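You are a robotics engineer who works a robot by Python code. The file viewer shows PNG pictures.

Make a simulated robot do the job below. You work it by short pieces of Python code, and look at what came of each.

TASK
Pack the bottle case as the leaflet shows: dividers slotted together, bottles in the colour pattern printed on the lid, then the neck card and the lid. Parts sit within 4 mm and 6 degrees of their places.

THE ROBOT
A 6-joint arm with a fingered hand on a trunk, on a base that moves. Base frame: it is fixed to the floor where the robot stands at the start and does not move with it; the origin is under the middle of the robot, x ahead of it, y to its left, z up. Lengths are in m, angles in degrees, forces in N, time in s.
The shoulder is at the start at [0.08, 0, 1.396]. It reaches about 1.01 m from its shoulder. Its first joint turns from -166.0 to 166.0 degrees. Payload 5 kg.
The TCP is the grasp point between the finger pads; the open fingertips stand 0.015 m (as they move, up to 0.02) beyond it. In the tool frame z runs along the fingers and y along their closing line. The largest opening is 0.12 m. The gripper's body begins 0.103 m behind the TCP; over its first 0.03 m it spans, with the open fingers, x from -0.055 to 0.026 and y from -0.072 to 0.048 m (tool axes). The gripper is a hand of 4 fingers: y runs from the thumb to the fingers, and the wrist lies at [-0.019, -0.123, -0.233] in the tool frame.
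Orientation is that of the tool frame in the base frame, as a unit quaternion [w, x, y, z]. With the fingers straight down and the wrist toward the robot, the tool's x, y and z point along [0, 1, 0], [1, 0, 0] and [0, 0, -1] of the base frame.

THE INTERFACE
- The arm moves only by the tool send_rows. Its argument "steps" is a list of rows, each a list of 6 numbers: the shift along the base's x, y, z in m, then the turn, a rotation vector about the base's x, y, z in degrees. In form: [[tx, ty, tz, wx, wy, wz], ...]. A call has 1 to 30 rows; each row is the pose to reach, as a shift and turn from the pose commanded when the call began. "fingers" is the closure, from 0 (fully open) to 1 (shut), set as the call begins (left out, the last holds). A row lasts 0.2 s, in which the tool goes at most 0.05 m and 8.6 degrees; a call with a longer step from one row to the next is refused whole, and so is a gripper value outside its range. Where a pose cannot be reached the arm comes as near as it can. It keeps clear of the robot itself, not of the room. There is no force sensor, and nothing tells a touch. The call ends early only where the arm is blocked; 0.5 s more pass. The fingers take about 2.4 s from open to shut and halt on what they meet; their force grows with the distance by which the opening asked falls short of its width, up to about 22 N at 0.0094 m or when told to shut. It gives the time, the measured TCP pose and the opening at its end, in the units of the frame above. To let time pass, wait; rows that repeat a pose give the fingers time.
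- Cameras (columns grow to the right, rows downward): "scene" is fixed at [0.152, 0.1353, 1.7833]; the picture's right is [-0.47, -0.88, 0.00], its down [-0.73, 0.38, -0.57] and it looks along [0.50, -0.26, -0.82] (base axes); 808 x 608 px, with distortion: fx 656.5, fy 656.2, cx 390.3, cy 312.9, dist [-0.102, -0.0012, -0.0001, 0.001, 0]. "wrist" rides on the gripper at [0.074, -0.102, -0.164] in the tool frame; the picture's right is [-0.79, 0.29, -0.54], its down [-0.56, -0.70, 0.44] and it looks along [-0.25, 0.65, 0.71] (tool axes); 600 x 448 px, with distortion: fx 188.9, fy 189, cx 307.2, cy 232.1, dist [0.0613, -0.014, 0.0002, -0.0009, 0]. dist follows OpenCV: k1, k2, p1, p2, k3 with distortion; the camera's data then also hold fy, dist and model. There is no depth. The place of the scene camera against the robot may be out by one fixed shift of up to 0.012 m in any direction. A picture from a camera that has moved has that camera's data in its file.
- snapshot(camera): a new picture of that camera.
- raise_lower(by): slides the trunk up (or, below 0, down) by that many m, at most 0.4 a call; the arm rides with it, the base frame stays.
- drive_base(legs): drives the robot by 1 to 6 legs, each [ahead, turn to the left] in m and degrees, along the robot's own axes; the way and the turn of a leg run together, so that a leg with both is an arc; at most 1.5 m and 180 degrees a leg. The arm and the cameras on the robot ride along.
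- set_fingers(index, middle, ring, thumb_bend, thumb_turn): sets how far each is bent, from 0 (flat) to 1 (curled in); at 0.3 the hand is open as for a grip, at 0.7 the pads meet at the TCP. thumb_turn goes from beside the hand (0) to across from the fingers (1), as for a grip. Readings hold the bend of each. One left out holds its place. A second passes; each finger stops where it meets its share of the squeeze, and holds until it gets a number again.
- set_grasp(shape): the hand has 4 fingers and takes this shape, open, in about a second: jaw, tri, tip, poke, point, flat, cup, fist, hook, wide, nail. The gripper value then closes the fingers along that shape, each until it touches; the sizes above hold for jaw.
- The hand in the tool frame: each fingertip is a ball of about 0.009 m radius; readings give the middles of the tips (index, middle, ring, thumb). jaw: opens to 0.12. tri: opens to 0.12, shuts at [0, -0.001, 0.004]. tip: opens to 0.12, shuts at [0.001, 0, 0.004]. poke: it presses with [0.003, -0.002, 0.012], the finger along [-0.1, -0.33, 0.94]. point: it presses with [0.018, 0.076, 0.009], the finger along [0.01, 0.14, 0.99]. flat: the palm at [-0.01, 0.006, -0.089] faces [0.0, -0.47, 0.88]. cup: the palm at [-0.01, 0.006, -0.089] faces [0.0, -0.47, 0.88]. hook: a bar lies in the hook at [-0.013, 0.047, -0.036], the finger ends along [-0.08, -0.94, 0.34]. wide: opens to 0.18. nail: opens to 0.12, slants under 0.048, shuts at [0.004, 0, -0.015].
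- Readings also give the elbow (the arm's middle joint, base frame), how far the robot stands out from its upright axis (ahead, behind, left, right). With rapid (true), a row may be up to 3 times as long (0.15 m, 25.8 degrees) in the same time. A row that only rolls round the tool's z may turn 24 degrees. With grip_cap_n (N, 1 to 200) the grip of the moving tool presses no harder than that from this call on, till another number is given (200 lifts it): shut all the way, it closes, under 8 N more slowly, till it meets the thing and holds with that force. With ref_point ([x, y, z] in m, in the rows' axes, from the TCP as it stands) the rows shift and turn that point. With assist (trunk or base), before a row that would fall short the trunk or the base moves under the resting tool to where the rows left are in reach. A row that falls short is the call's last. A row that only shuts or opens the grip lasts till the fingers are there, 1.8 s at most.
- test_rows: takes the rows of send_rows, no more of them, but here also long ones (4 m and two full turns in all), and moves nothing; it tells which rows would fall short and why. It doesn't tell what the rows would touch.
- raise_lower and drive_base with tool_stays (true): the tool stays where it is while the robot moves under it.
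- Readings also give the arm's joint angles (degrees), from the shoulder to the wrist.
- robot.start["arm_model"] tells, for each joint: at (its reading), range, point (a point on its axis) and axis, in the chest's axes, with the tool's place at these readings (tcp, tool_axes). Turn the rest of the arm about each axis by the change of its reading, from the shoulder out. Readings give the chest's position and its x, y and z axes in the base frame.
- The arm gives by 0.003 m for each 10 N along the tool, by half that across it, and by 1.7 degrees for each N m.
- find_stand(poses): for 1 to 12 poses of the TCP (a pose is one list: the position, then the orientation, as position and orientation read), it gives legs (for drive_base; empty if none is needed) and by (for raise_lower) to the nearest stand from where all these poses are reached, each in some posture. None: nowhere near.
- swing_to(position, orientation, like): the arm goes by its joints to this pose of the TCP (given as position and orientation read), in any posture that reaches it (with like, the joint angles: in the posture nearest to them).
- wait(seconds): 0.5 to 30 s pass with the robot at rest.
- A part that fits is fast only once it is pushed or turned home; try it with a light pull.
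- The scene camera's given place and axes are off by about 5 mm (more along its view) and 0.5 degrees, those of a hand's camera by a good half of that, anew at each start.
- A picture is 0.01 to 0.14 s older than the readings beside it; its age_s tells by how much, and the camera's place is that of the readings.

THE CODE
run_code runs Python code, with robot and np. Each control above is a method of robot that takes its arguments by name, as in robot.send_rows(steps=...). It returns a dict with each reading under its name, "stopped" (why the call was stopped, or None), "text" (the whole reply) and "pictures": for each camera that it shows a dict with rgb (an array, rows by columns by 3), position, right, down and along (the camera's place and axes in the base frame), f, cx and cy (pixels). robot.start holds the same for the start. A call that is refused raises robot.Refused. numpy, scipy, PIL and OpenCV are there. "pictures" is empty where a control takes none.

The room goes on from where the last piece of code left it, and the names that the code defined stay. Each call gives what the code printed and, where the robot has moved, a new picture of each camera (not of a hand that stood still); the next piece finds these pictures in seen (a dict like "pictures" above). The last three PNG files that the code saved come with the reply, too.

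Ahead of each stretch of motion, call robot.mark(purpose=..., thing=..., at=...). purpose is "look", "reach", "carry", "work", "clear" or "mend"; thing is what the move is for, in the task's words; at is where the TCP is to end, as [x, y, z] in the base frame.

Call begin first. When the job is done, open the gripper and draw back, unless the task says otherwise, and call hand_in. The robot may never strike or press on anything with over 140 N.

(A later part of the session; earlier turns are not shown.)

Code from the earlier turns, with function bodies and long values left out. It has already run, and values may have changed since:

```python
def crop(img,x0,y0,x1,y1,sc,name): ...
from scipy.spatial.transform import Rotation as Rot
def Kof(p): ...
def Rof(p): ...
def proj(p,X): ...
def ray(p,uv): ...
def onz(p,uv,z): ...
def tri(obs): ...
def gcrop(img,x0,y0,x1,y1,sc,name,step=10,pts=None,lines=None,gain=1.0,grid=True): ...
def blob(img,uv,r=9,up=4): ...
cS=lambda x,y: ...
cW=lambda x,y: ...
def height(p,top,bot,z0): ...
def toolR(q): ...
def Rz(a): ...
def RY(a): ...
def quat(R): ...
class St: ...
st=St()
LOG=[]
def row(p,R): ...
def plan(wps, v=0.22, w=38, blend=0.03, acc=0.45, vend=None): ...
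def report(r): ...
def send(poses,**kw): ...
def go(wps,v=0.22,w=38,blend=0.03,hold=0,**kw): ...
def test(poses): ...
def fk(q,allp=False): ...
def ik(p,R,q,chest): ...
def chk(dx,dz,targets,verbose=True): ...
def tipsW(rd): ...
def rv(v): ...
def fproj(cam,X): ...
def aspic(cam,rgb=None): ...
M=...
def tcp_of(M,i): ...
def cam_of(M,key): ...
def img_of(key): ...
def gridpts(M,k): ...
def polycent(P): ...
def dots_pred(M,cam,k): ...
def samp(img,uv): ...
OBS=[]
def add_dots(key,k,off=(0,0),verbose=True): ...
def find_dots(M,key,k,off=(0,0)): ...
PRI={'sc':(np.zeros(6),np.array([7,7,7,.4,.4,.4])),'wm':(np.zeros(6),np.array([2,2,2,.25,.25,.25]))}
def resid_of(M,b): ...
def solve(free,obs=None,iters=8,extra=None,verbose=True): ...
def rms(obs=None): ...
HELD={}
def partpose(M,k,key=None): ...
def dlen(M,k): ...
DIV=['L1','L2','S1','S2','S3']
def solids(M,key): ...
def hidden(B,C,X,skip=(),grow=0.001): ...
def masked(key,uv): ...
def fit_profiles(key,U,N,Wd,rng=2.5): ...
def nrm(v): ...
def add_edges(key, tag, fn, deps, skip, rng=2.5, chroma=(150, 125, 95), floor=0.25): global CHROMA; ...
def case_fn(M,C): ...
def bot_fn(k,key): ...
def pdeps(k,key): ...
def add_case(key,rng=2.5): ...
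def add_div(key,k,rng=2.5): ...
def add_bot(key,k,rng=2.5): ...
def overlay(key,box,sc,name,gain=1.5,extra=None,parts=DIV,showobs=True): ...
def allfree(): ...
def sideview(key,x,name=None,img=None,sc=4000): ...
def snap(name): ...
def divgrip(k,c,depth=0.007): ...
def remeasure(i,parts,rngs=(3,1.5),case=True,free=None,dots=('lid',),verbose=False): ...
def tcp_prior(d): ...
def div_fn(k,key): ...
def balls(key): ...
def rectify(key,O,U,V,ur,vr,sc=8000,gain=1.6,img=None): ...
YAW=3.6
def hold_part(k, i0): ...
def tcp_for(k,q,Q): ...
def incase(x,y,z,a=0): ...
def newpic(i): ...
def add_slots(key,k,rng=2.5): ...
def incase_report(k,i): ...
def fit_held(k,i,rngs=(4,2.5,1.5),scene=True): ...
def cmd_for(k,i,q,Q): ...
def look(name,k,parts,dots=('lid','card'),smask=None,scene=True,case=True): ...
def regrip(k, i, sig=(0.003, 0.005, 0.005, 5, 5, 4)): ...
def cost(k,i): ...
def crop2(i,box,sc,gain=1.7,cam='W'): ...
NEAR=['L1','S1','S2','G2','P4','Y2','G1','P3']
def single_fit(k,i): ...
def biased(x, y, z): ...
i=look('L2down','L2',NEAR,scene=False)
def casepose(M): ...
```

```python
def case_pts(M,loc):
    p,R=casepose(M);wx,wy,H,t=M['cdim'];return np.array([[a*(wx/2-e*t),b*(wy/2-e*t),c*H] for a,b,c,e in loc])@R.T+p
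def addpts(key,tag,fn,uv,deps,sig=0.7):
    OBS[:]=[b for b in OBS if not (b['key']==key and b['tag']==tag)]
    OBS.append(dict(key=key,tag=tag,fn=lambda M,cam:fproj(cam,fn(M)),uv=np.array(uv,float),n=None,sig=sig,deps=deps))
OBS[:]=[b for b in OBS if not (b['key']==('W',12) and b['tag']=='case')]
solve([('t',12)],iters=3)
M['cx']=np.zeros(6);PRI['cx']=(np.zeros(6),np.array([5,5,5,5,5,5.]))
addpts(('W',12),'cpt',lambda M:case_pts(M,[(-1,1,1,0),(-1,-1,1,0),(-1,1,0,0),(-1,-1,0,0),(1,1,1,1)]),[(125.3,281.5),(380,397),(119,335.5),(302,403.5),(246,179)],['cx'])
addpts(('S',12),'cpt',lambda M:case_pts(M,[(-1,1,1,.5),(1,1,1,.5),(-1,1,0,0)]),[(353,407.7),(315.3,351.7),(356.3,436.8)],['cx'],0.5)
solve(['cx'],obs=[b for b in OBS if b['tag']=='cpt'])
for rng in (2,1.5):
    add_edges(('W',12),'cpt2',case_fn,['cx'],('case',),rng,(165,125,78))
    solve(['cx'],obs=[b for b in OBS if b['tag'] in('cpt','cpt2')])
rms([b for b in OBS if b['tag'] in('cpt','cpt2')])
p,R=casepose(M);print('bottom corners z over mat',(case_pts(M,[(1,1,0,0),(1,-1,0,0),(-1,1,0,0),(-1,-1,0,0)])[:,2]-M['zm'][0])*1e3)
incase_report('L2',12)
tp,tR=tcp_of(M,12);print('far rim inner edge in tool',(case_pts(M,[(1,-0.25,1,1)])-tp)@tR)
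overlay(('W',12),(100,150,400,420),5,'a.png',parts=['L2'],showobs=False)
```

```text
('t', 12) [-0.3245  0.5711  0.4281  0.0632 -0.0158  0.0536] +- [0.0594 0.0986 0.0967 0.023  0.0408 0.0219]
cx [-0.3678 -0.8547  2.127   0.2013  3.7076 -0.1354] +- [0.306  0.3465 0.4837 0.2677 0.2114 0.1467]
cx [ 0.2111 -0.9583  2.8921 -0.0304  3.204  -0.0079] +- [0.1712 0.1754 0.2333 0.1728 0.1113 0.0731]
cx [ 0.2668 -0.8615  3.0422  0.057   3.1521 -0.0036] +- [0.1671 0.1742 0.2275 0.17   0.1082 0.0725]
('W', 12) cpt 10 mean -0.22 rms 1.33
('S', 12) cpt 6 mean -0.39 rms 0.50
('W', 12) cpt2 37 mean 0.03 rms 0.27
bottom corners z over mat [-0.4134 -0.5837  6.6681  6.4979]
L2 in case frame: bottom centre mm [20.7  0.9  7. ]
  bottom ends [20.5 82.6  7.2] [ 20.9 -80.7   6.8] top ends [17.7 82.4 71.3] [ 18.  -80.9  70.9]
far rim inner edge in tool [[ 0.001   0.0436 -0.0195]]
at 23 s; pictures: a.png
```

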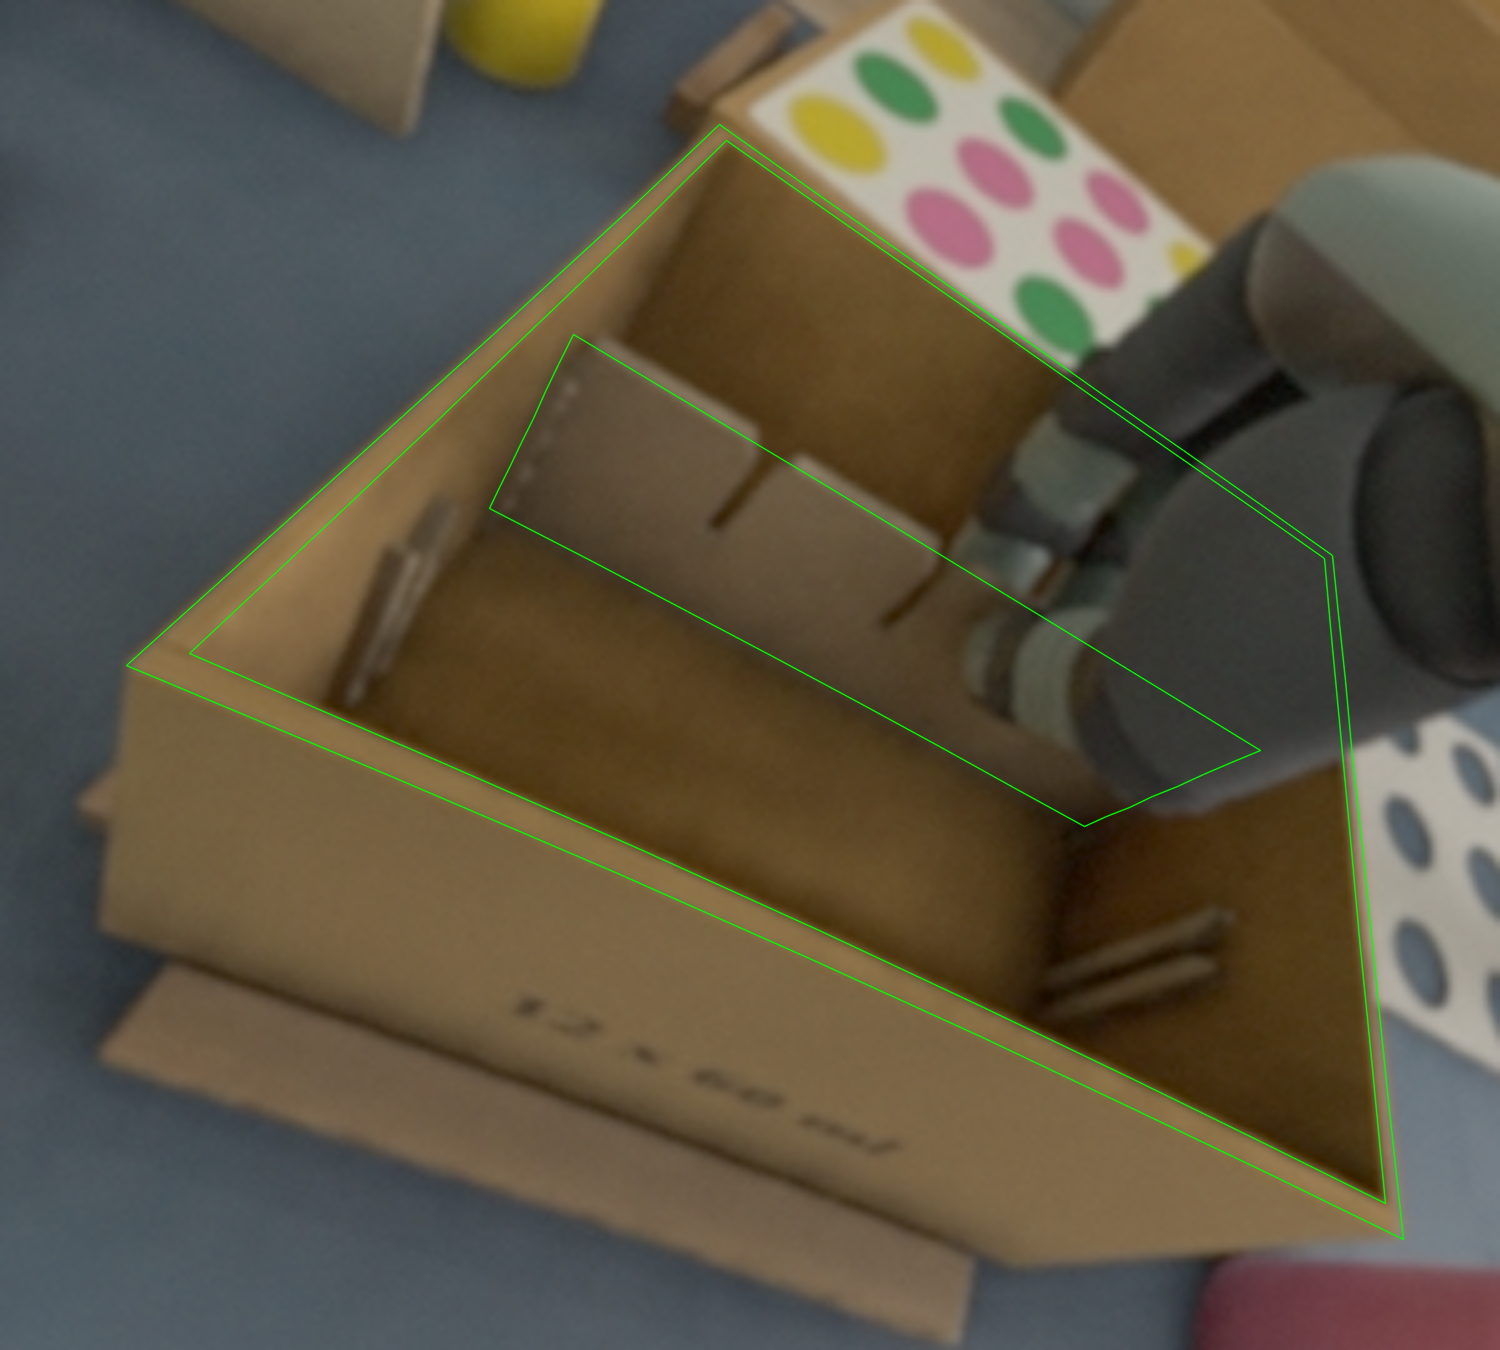

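```python
robot.mark(purpose="clear",thing="long divider",at=list(st.p+[0,0,0.07]))
r=robot.set_fingers(thumb_bend=0.62);report(r);print(r['fingertips'])
i=snap('L2rel')
gcrop(LOG[i]['W']['rgb'],100,150,400,420,5,'a.png',gain=1.7)
```

```text
t 23.8 stop None pos [ 0.6704 -0.1203  0.841 ] err mm [ 0.9 -0.9  2. ] rot err [-0.12 -0.85 -0.17] open 0.0173 chest [0.0818, 0.0005, 1.4451]
[[0.0113, 0.0077, 0.0048], [-0.0137, 0.0086, 0.0055], [-0.0333, -0.0052, -0.0778], [-0.0009, -0.0213, 0.0025]]
snap 13 L2rel open 0.0173 tips [[0.0113, 0.0077, 0.0048], [-0.0137, 0.0086, 0.0055], [-0.0333, -0.0052, -0.0778], [-0.0009, -0.0213, 0.0025]] old
at 24 s; pictures: scene, wrist, a.png
```

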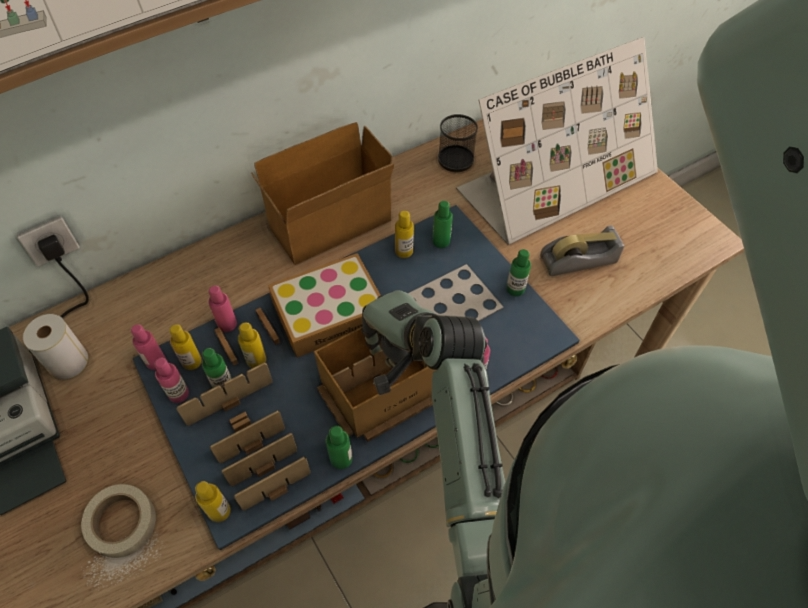

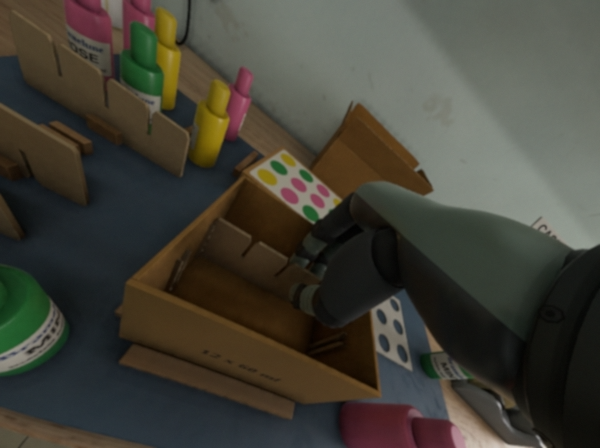

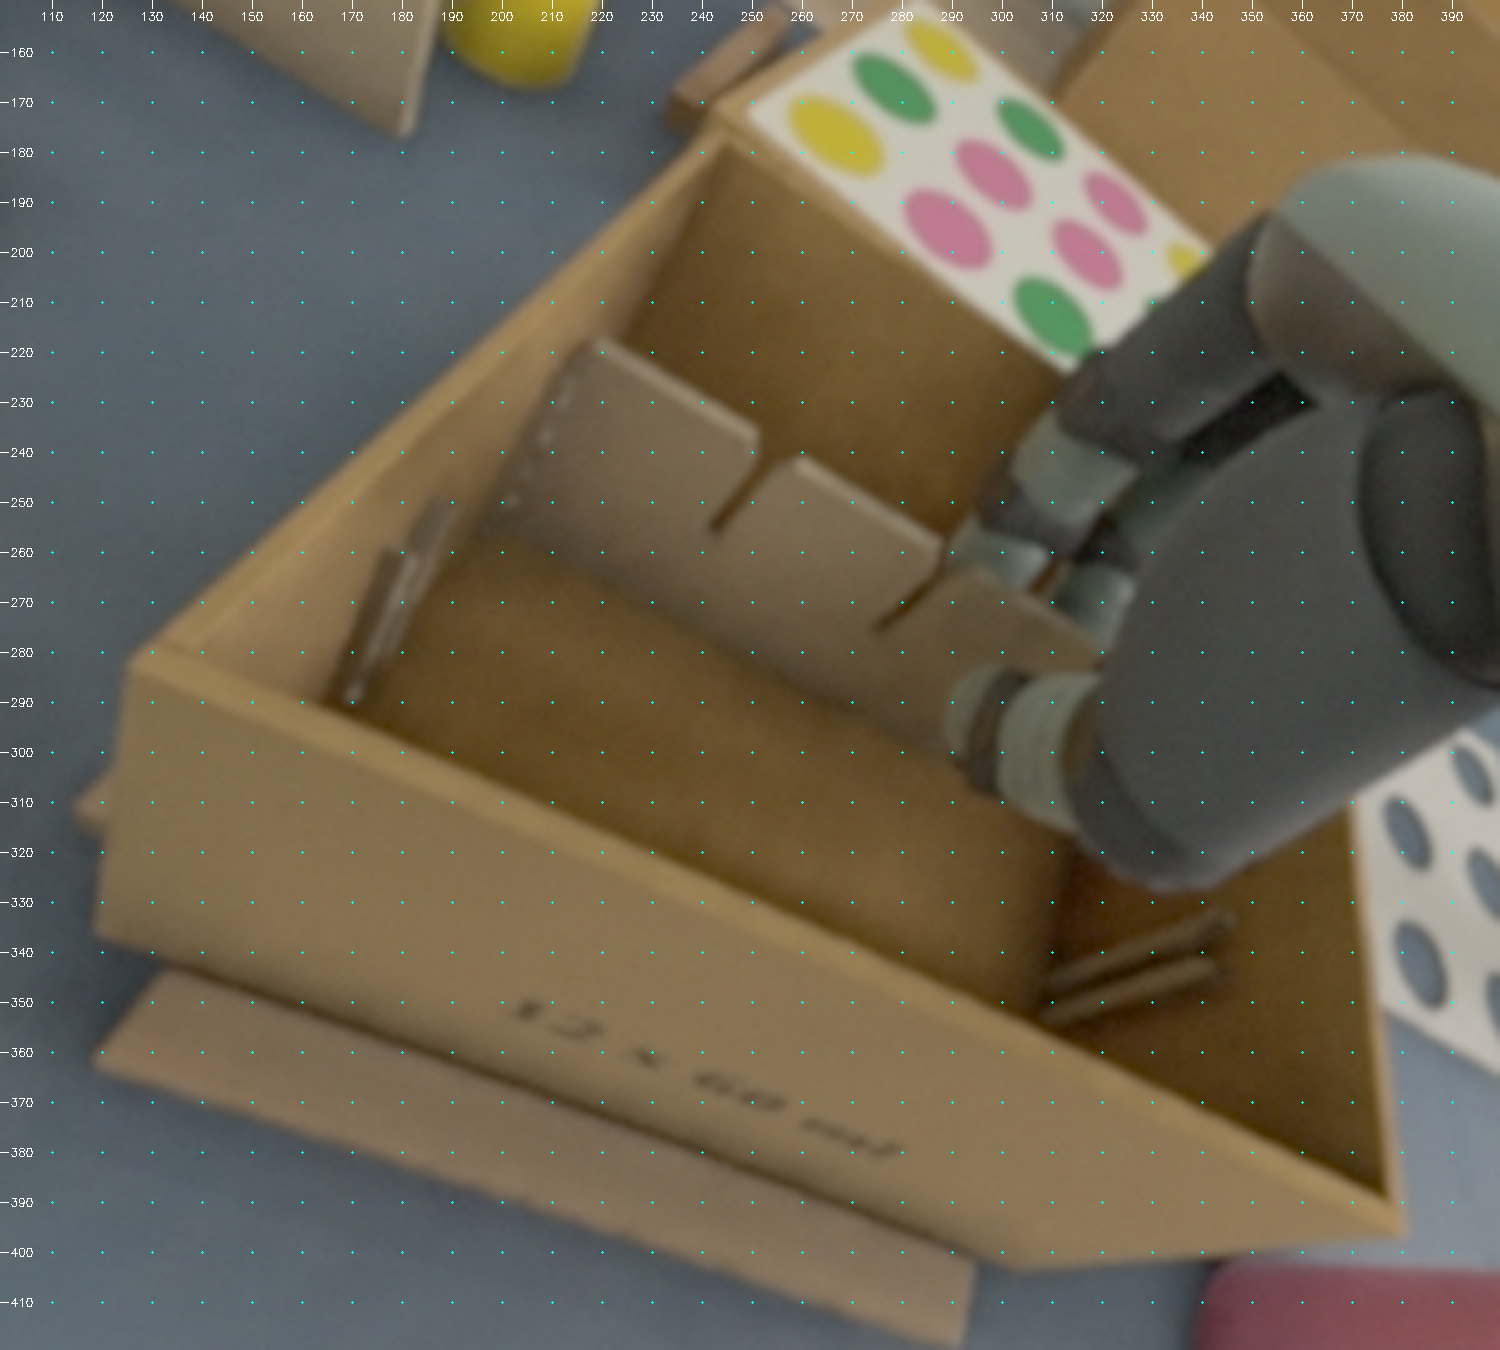

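```python
go([(st.p+[-0.0008,0,0.015],st.R,0.025),(st.p+[-0.001,0,0.075],st.R,0.1)],blend=0.005)
HELD['L2'][1]=12
i=snap('L2done');newpic(i)
OBS[:]=[b for b in OBS if b['tag'] not in('cpt','cpt2') and not (b['tag'].startswith('L2') and b['key'][1]>=4)]
M['cx']=np.zeros(6)
gcrop(LOG[i]['W']['rgb'],100,170,400,420,5,'a.png',gain=1.7)
```

```text
t 25.7 stop None pos [ 0.6662 -0.119   0.9131] err mm [-2.3  0.4 -0.9] rot err [-0.14 -0.21 -0.01] open 0.0163 chest [0.0842, -0.0001, 1.4464]
snap 14 L2done open 0.0163 tips [[0.0116, 0.0077, 0.0049], [-0.0123, 0.0076, 0.0044], [-0.0333, -0.0052, -0.0778], [-0.0013, -0.0204, 0.0027]] old
at 26 s; pictures: scene, wrist, a.png
```

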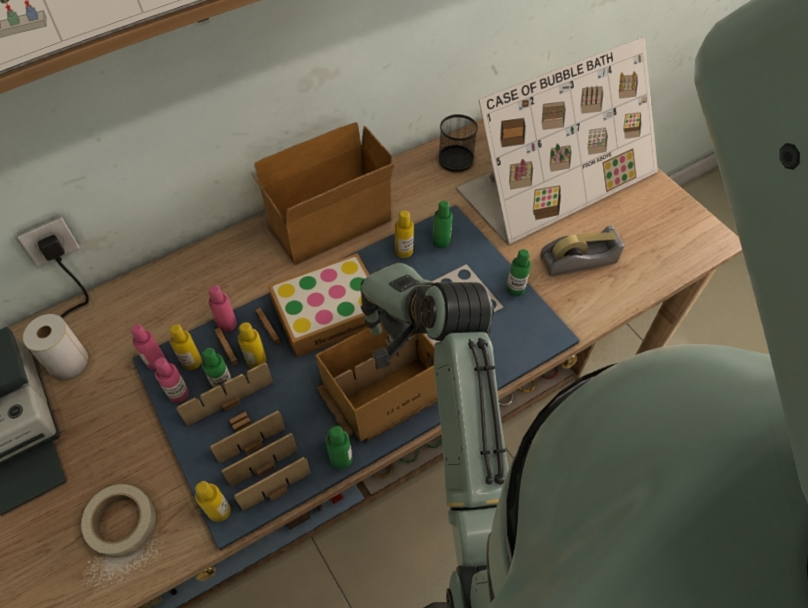

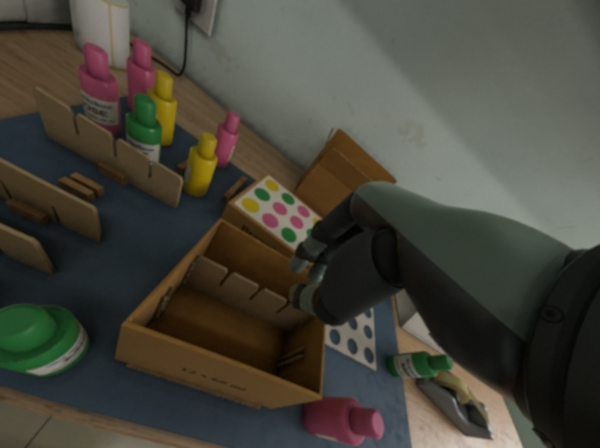

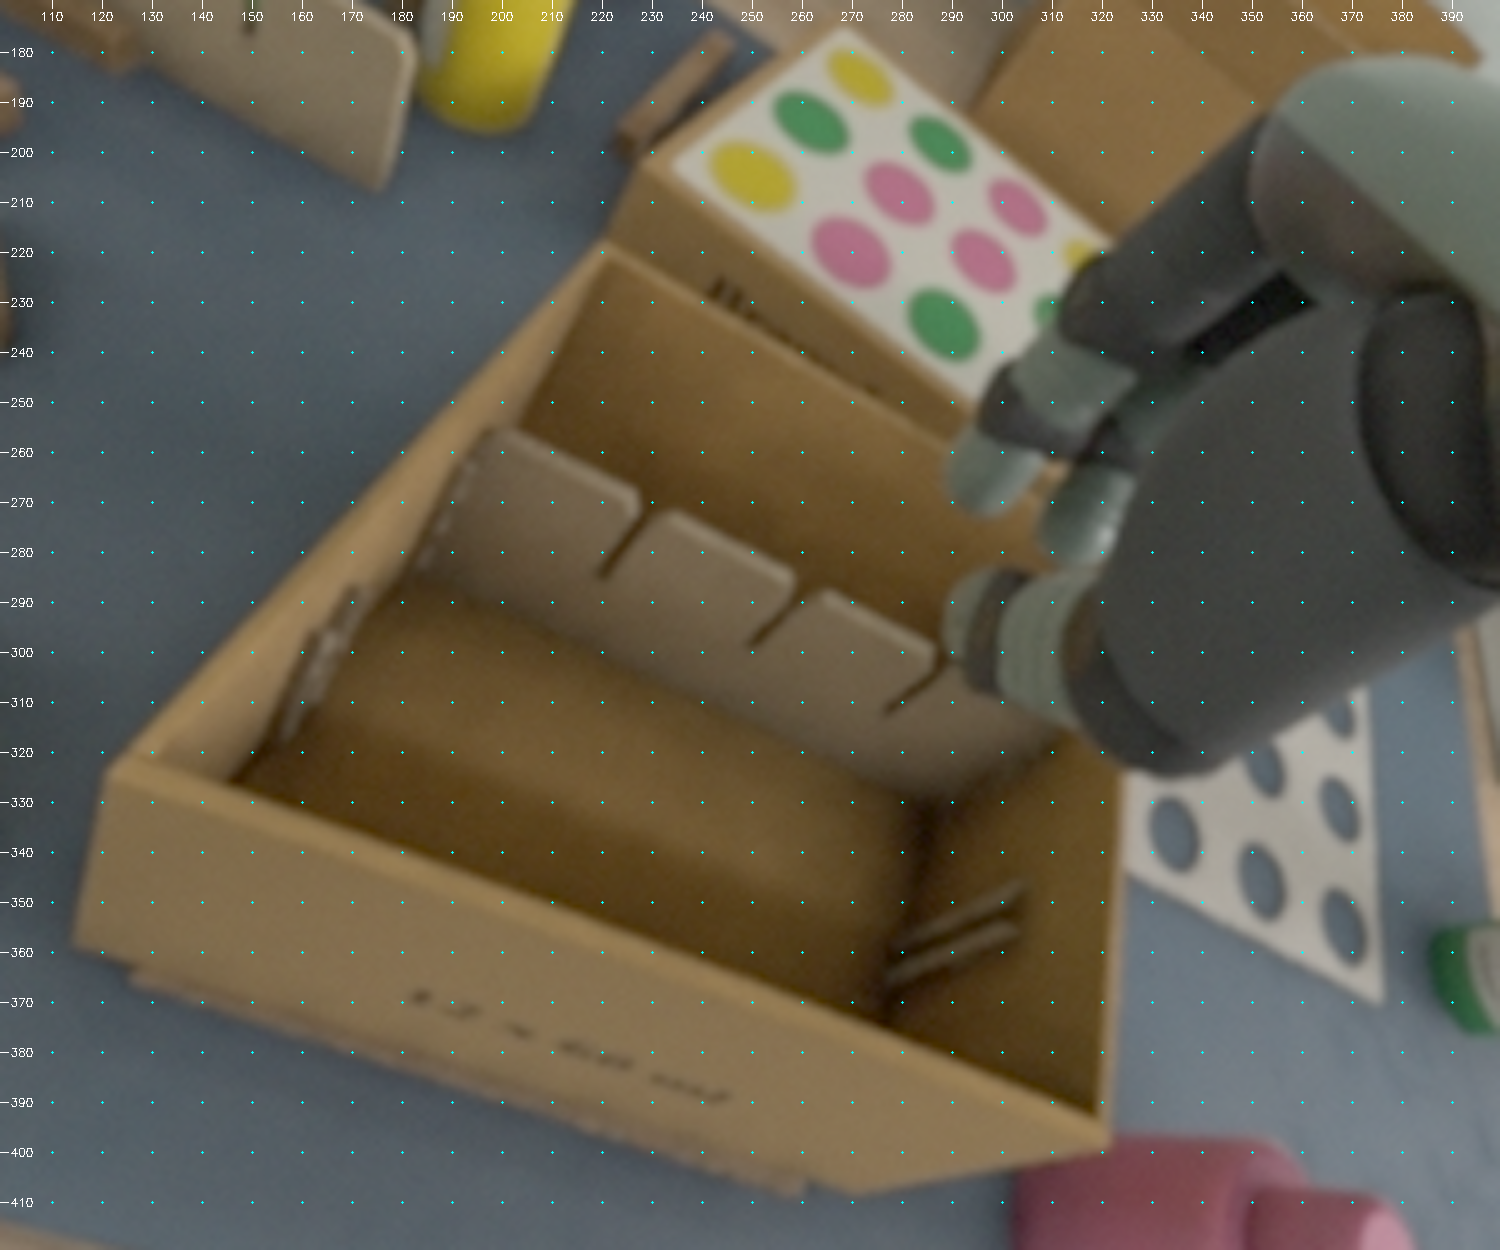

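```python
key=('W',14)
for rng in (3,1.5):
    for kk in NEAR: (add_div if kk in DIV else add_bot)(key,kk,rng)
    for kk in ('lid','card'): add_dots(key,kk,verbose=False)
    solve([('t',14)],iters=3,verbose=False)
addpts(key,'cpt',lambda M:case_pts(M,[(-1,1,1,0),(-1,-1,1,0),(-1,1,0,0),(-1,-1,0,0),(1,1,1,0)]),[(120.5,323.5),(322,398.5),(113.5,358.5),(271,408.5),(220.5,217.3)],['cx'])
PRI['cx']=(np.zeros(6),np.array([20,20,20,10,10,10.]))
solve(['cx'],obs=[b for b in OBS if b['tag']=='cpt'])
LOG[14]['Smask']=LOG[7]['Smask']
for rng in (3,2,1.5):
    for kk in (key,('S',14)): add_edges(kk,'cpt2',case_fn,['cx'],('case',),rng,(165,125,78))
    solve(['cx'],obs=[b for b in OBS if b['tag'] in('cpt','cpt2')])
rms([b for b in OBS if b['tag'] in('cpt','cpt2')])
cxv=M['cx'].copy();P=case_pts(M,[(1,1,0,0),(1,-1,0,0),(-1,1,0,0),(-1,-1,0,0)]);M['cx']=np.zeros(6);p0,R0c=casepose(M);M['cx']=cxv
print('bottom corners in old case frame',((P-p0)@R0c*1e3).round(1))
overlay(key,(100,170,400,420),5,'a.png',parts=[],showobs=False)
overlay(('S',14),(305,295,455,445),7,'b.png',parts=[],showobs=False)
gcrop(LOG[5]['W']['rgb'],120,300,300,400,7,'c.png',gain=1.7)
```

```text
cx [-10.7436  -0.0339   6.5258   0.2392   6.2417   0.5623] +- [0.3805 0.4711 0.8093 0.3757 0.2731 0.173 ]
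cx [-10.2854  -0.4769   6.1741   0.0198   5.8195   0.5158] +- [0.1748 0.1807 0.2115 0.1457 0.1073 0.0724]
cx [-10.2821  -0.4593   6.1916   0.0243   5.8194   0.5113] +- [0.1728 0.18   0.212  0.145  0.1066 0.0717]
cx [-10.2692  -0.4498   6.216    0.0256   5.8119   0.5122] +- [0.1726 0.18   0.2117 0.1449 0.1065 0.0719]
('W', 14) cpt 10 mean 0.26 rms 0.79
('W', 14) cpt2 43 mean 0.01 rms 0.16
('S', 14) cpt2 31 mean -0.03 rms 0.16
bottom corners in old case frame [[ 53.   85.8  -0.2]
 [ 54.6 -85.6  -0.4]
 [-75.1  84.7  12.8]
 [-73.6 -86.7  12.7]]
at 26 s; pictures: a.png, b.png, c.png
```

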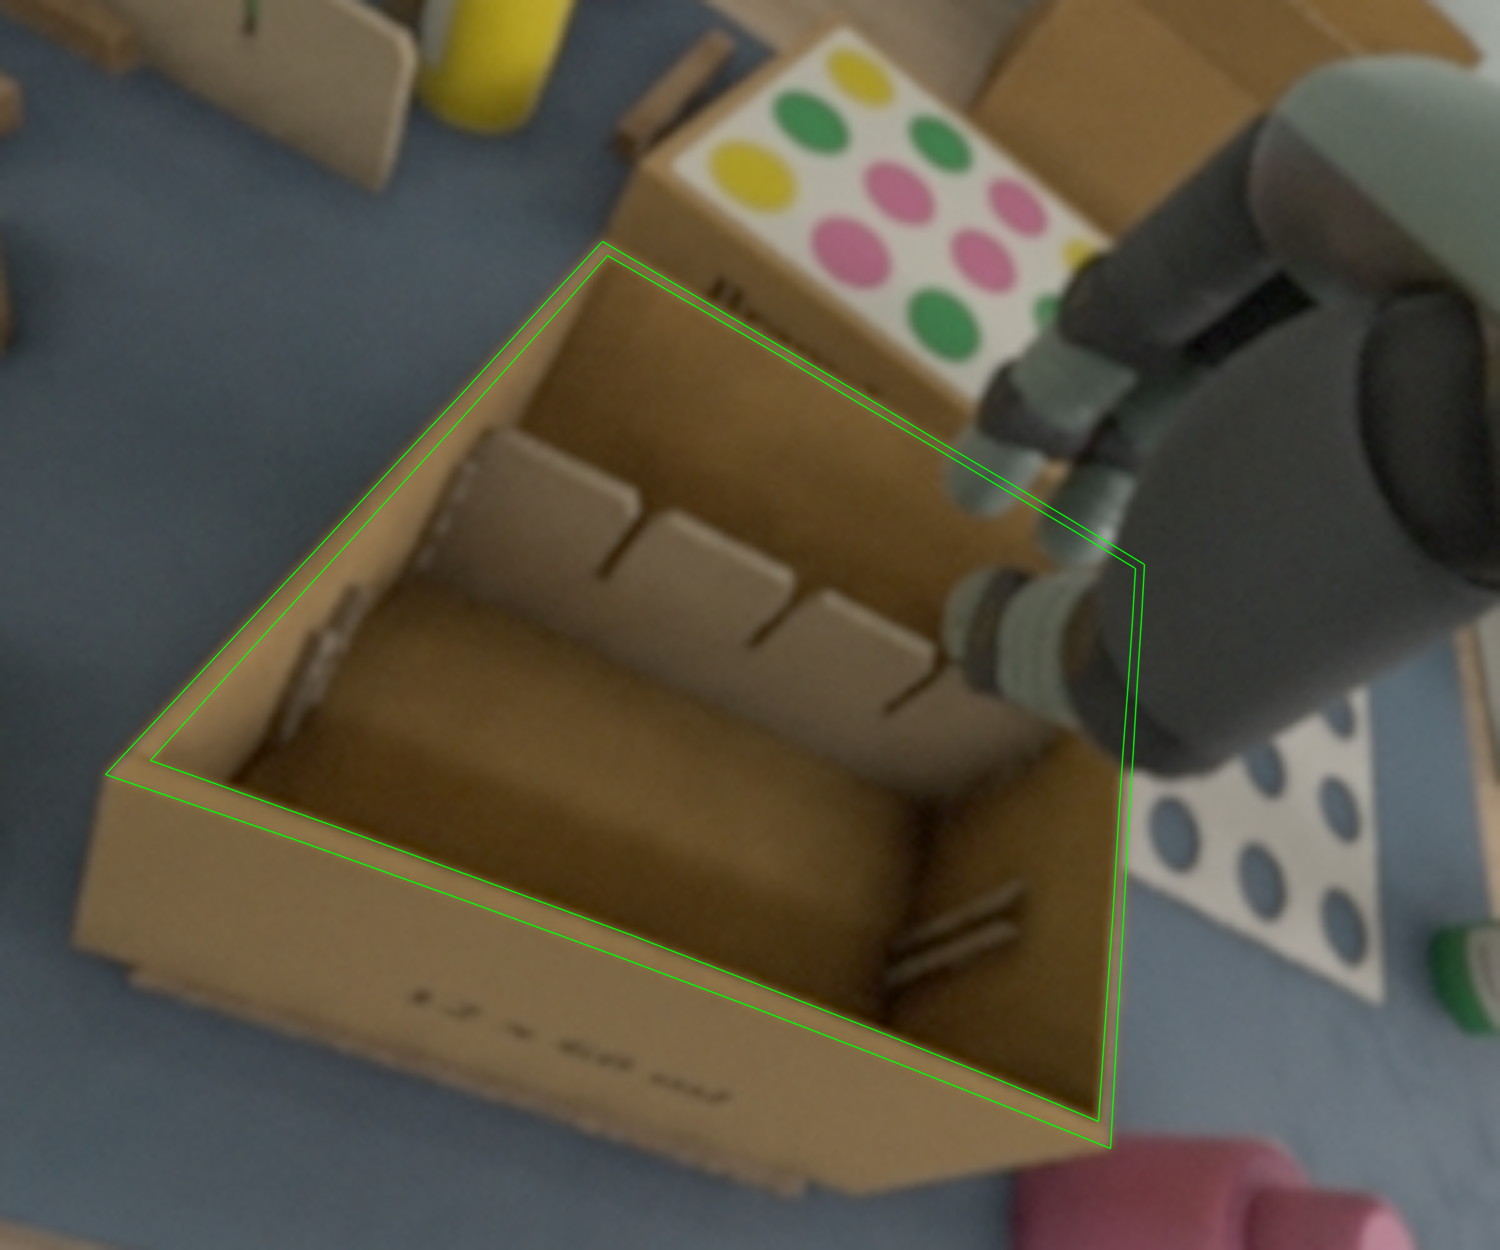

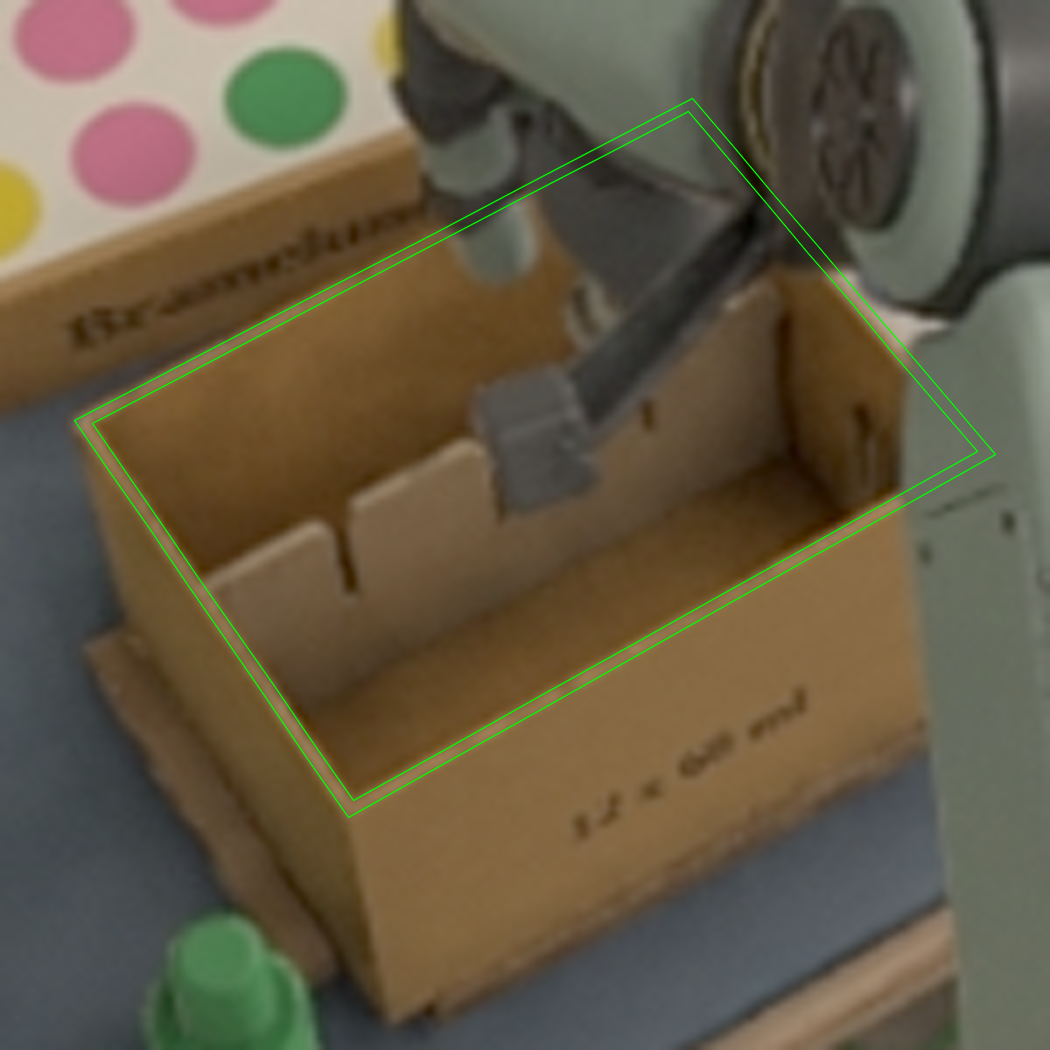

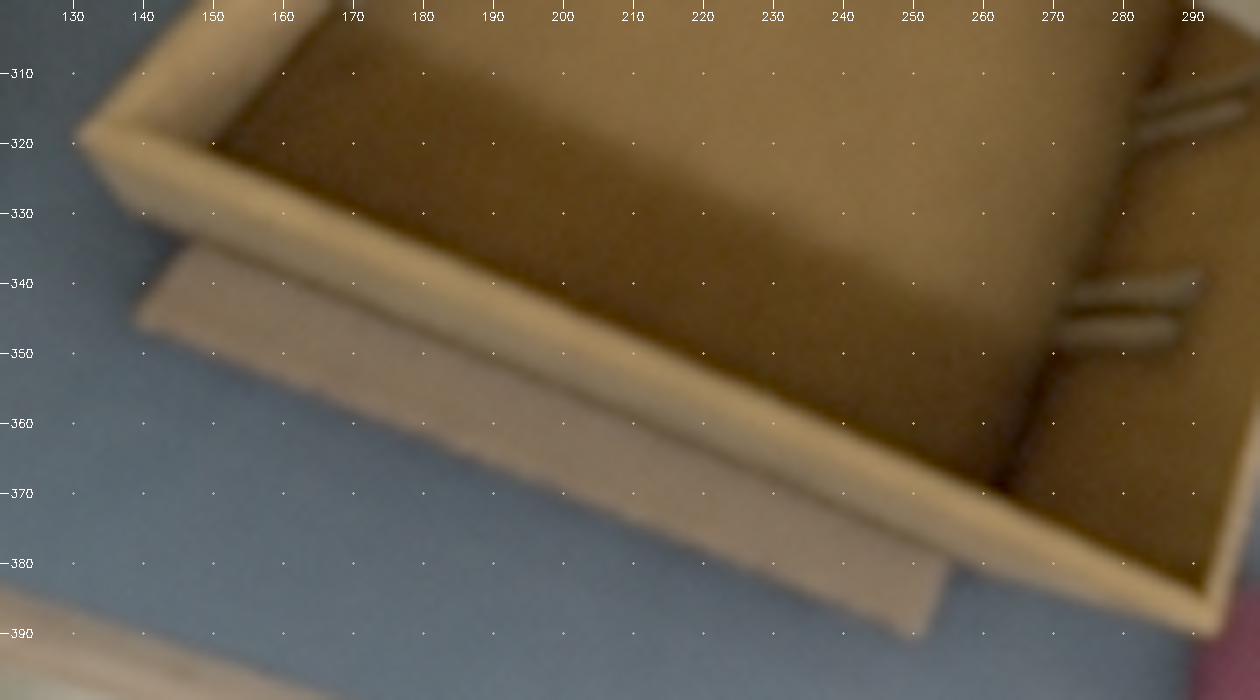

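```python
p,R=casepose(M);wx,wy,H,t=M['cdim']
w=p+R@[-(wx-t)/2,0,H-0.009];print(w)
ex=Rz(YAW)@[1,0,0]
g=w+ex*0.003+[0,0,0.004]+ex*0.001
robot.mark(purpose="mend",thing="bottle case",at=list(g+ex*0.02))
go([((g[0],g[1],0.914),RY(YAW)),(g,RY(YAW),0.07)],v=0.15,fingers=0.85,blend=0.015)
go([(g+ex*0.0205,RY(YAW))],v=0.02)
def look_case(name,smask=None,near=None,init=None):
    i=snap(name);newpic(i);key=('W',i)
    for rng in (3,1.5):
        for kk in (near or NEAR): (add_div if kk in DIV else add_bot)(key,kk,rng)
        for kk in ('lid','card'): add_dots(key,kk,verbose=False)
        solve([('t',i)],iters=3,verbose=False)
    p,R=tcp_of(M,i);print('actual-cmd mm',((p-st.p)*1e3).round(1),np.degrees(Rot.from_matrix(R@st.R.T).as_rotvec()).round(2))
    if init is not None: M['cx']=np.array(init,float)
    OBS[:]=[b for b in OBS if b['tag'] not in('cpt','cpt2')]
    for rng in (5,3,2,1.5):
        add_edges(key,'cpt2',case_fn,['cx'],('case',),rng,(165,125,78))
        if smask is not None: LOG[i]['Smask']=smask;add_edges(('S',i),'cpt2',case_fn,['cx'],('case',),rng,(165,125,78))
        solve(['cx'],obs=[b for b in OBS if b['tag']=='cpt2'],verbose=rng==1.5)
    rms([b for b in OBS if b['tag']=='cpt2'])
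    cxv=M['cx'].copy();P=case_pts(M,[(1,1,0,0),(1,-1,0,0),(-1,1,0,0),(-1,-1,0,0)]);M['cx']=np.zeros(6);p0,R0c=casepose(M);M['cx']=cxv
    print('bottom corners in old case frame',((P-p0)@R0c*1e3).round(1).tolist());return i
i=look_case('pushed',init=[0,-0.4,7,0,6.5,0])
overlay(('W',i),(130,130,400,400),5,'a.png',parts=[],showobs=True)
overlay(('S',i),(305,295,455,445),7,'b.png',parts=[],showobs=False)
```

```text
[ 0.5788 -0.105   0.8699]
t 27.8 stop None pos [ 0.5822 -0.1044  0.8733] err mm [-0.6  0.3 -0.6] rot err [ 0.07  0.25 -0.11] open 0.0164 chest [0.0842, -0.0002, 1.4465]
t 29.5 stop None pos [ 0.6013 -0.1038  0.8738] err mm [-1.9 -0.4 -0.1] rot err [-0.09  0.24 -0.11] open 0.0174 chest [0.0837, -0.0002, 1.4465]
snap 15 pushed open 0.0174 tips [[0.0113, 0.018, 0.0048], [-0.0109, 0.0175, 0.0055], [-0.0333, -0.0078, -0.0647], [0.0001, -0.0215, 0.004]] old
actual-cmd mm [-1.  -0.6 -0.4] [ 0.2   0.14 -0.16]
cx [-1.2072 -1.2182  8.7012  0.2749  4.9858 -0.0452] +- [11.053   1.3884  9.3475  0.606   2.8284  0.3255]
('W', 15) cpt2 21 mean -0.01 rms 0.24
bottom corners in old case frame [[63.0, 84.5, 3.5], [62.9, -87.0, 2.7], [-65.3, 84.5, 14.7], [-65.4, -86.9, 13.9]]
at 29 s; pictures: scene, wrist, a.png, b.png
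```

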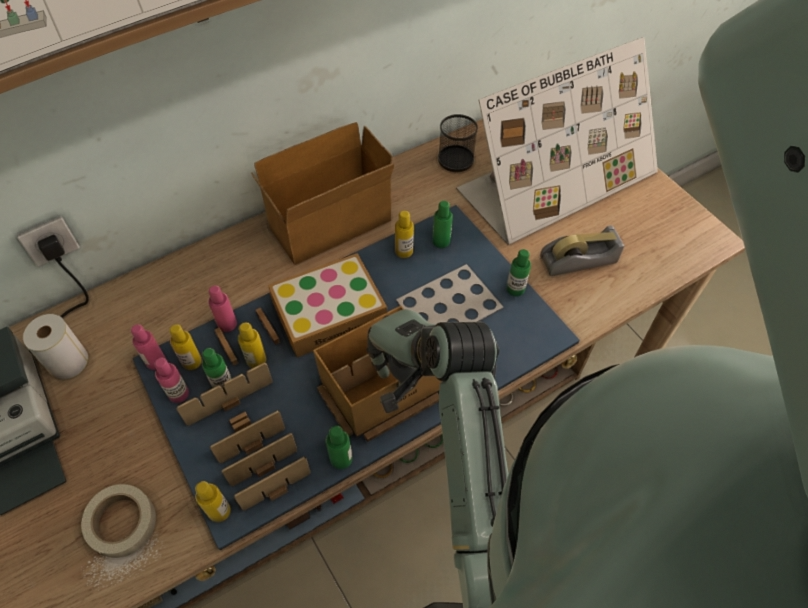

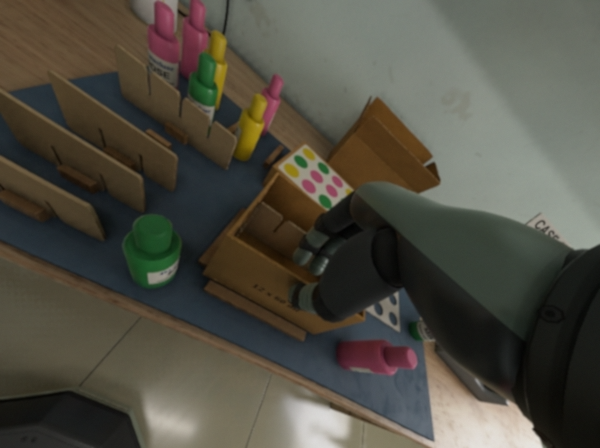

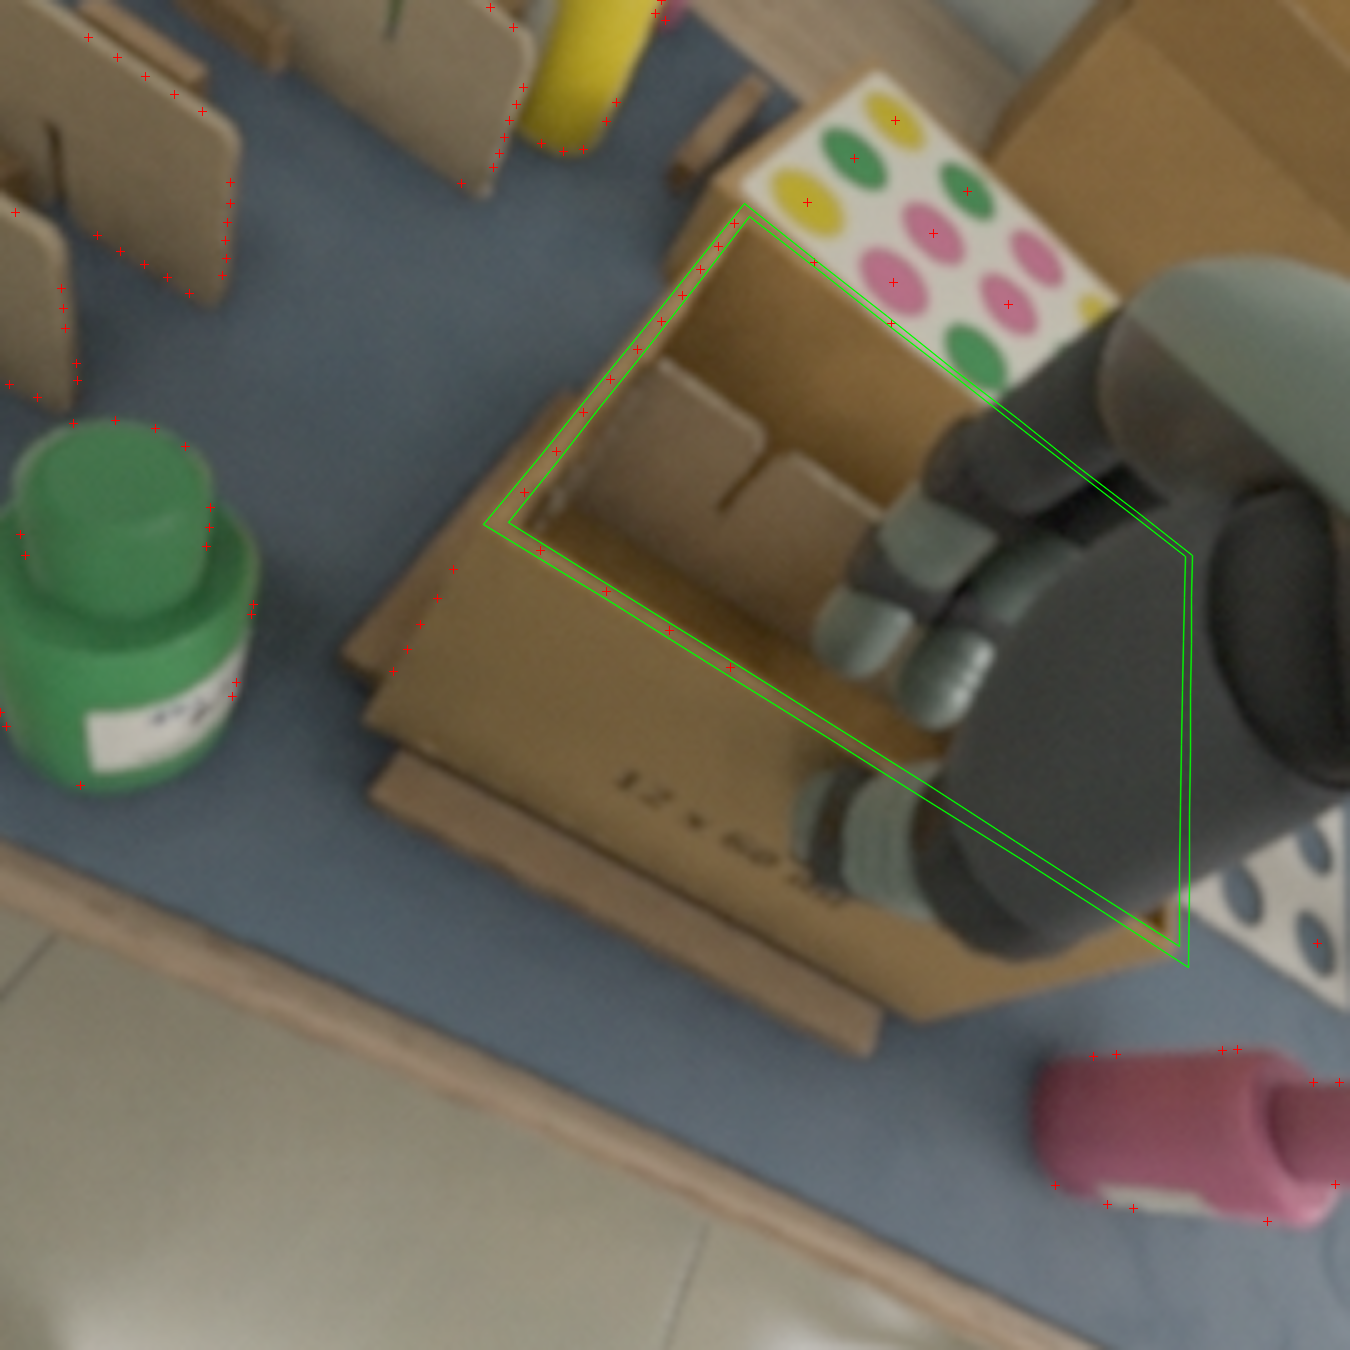

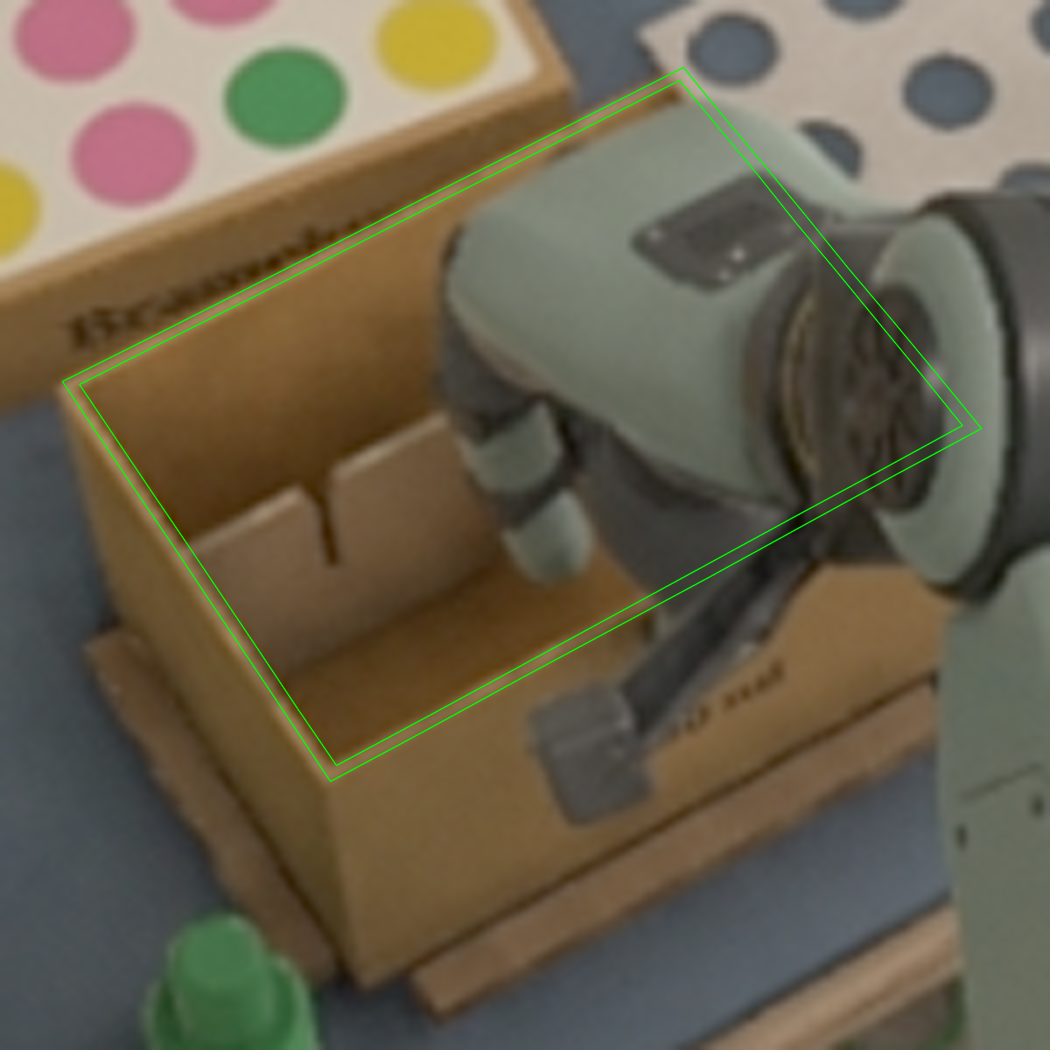

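```python
a=st.p.copy()
go([(a-ex*0.0135-[0,0,0.008],st.R,0.02),(a-ex*0.0165+[0,0,0.05],st.R,0.1)],blend=0.002)
i=look_case('nested',init=[0,0,0,0,0,0])
overlay(('W',i),(130,150,400,400),5,'a.png',parts=[],showobs=False)
overlay(('S',i),(305,295,455,445),7,'b.png',parts=[],showobs=False)
```

```text
t 31.5 stop None pos [ 0.5849 -0.1047  0.9252] err mm [-1.9 -0.2  1.3] rot err [-0.01  0.16 -0.11] open 0.0181 chest [0.0842, -0.0001, 1.4464]
snap 16 nested open 0.0181 tips [[0.0113, 0.018, 0.0048], [-0.0109, 0.0175, 0.0055], [-0.0333, -0.0078, -0.0647], [0.0001, -0.0187, 0.0033]] old
actual-cmd mm [-1.8 -0.6  0.2] [ 0.16  0.06 -0.14]
cx [-2.442   0.1503  1.4584  1.0985  1.073   0.4156] +- [11.8106  1.2187 10.4758  0.5425  3.4846  0.2819]
('W', 16) cpt2 26 mean 0.00 rms 0.16
bottom corners in old case frame [[61.3, 86.3, 1.9], [62.5, -85.1, -1.4], [-67.4, 85.4, 4.3], [-66.2, -86.0, 1.0]]
at 31 s; pictures: scene, wrist, a.png, b.png
```

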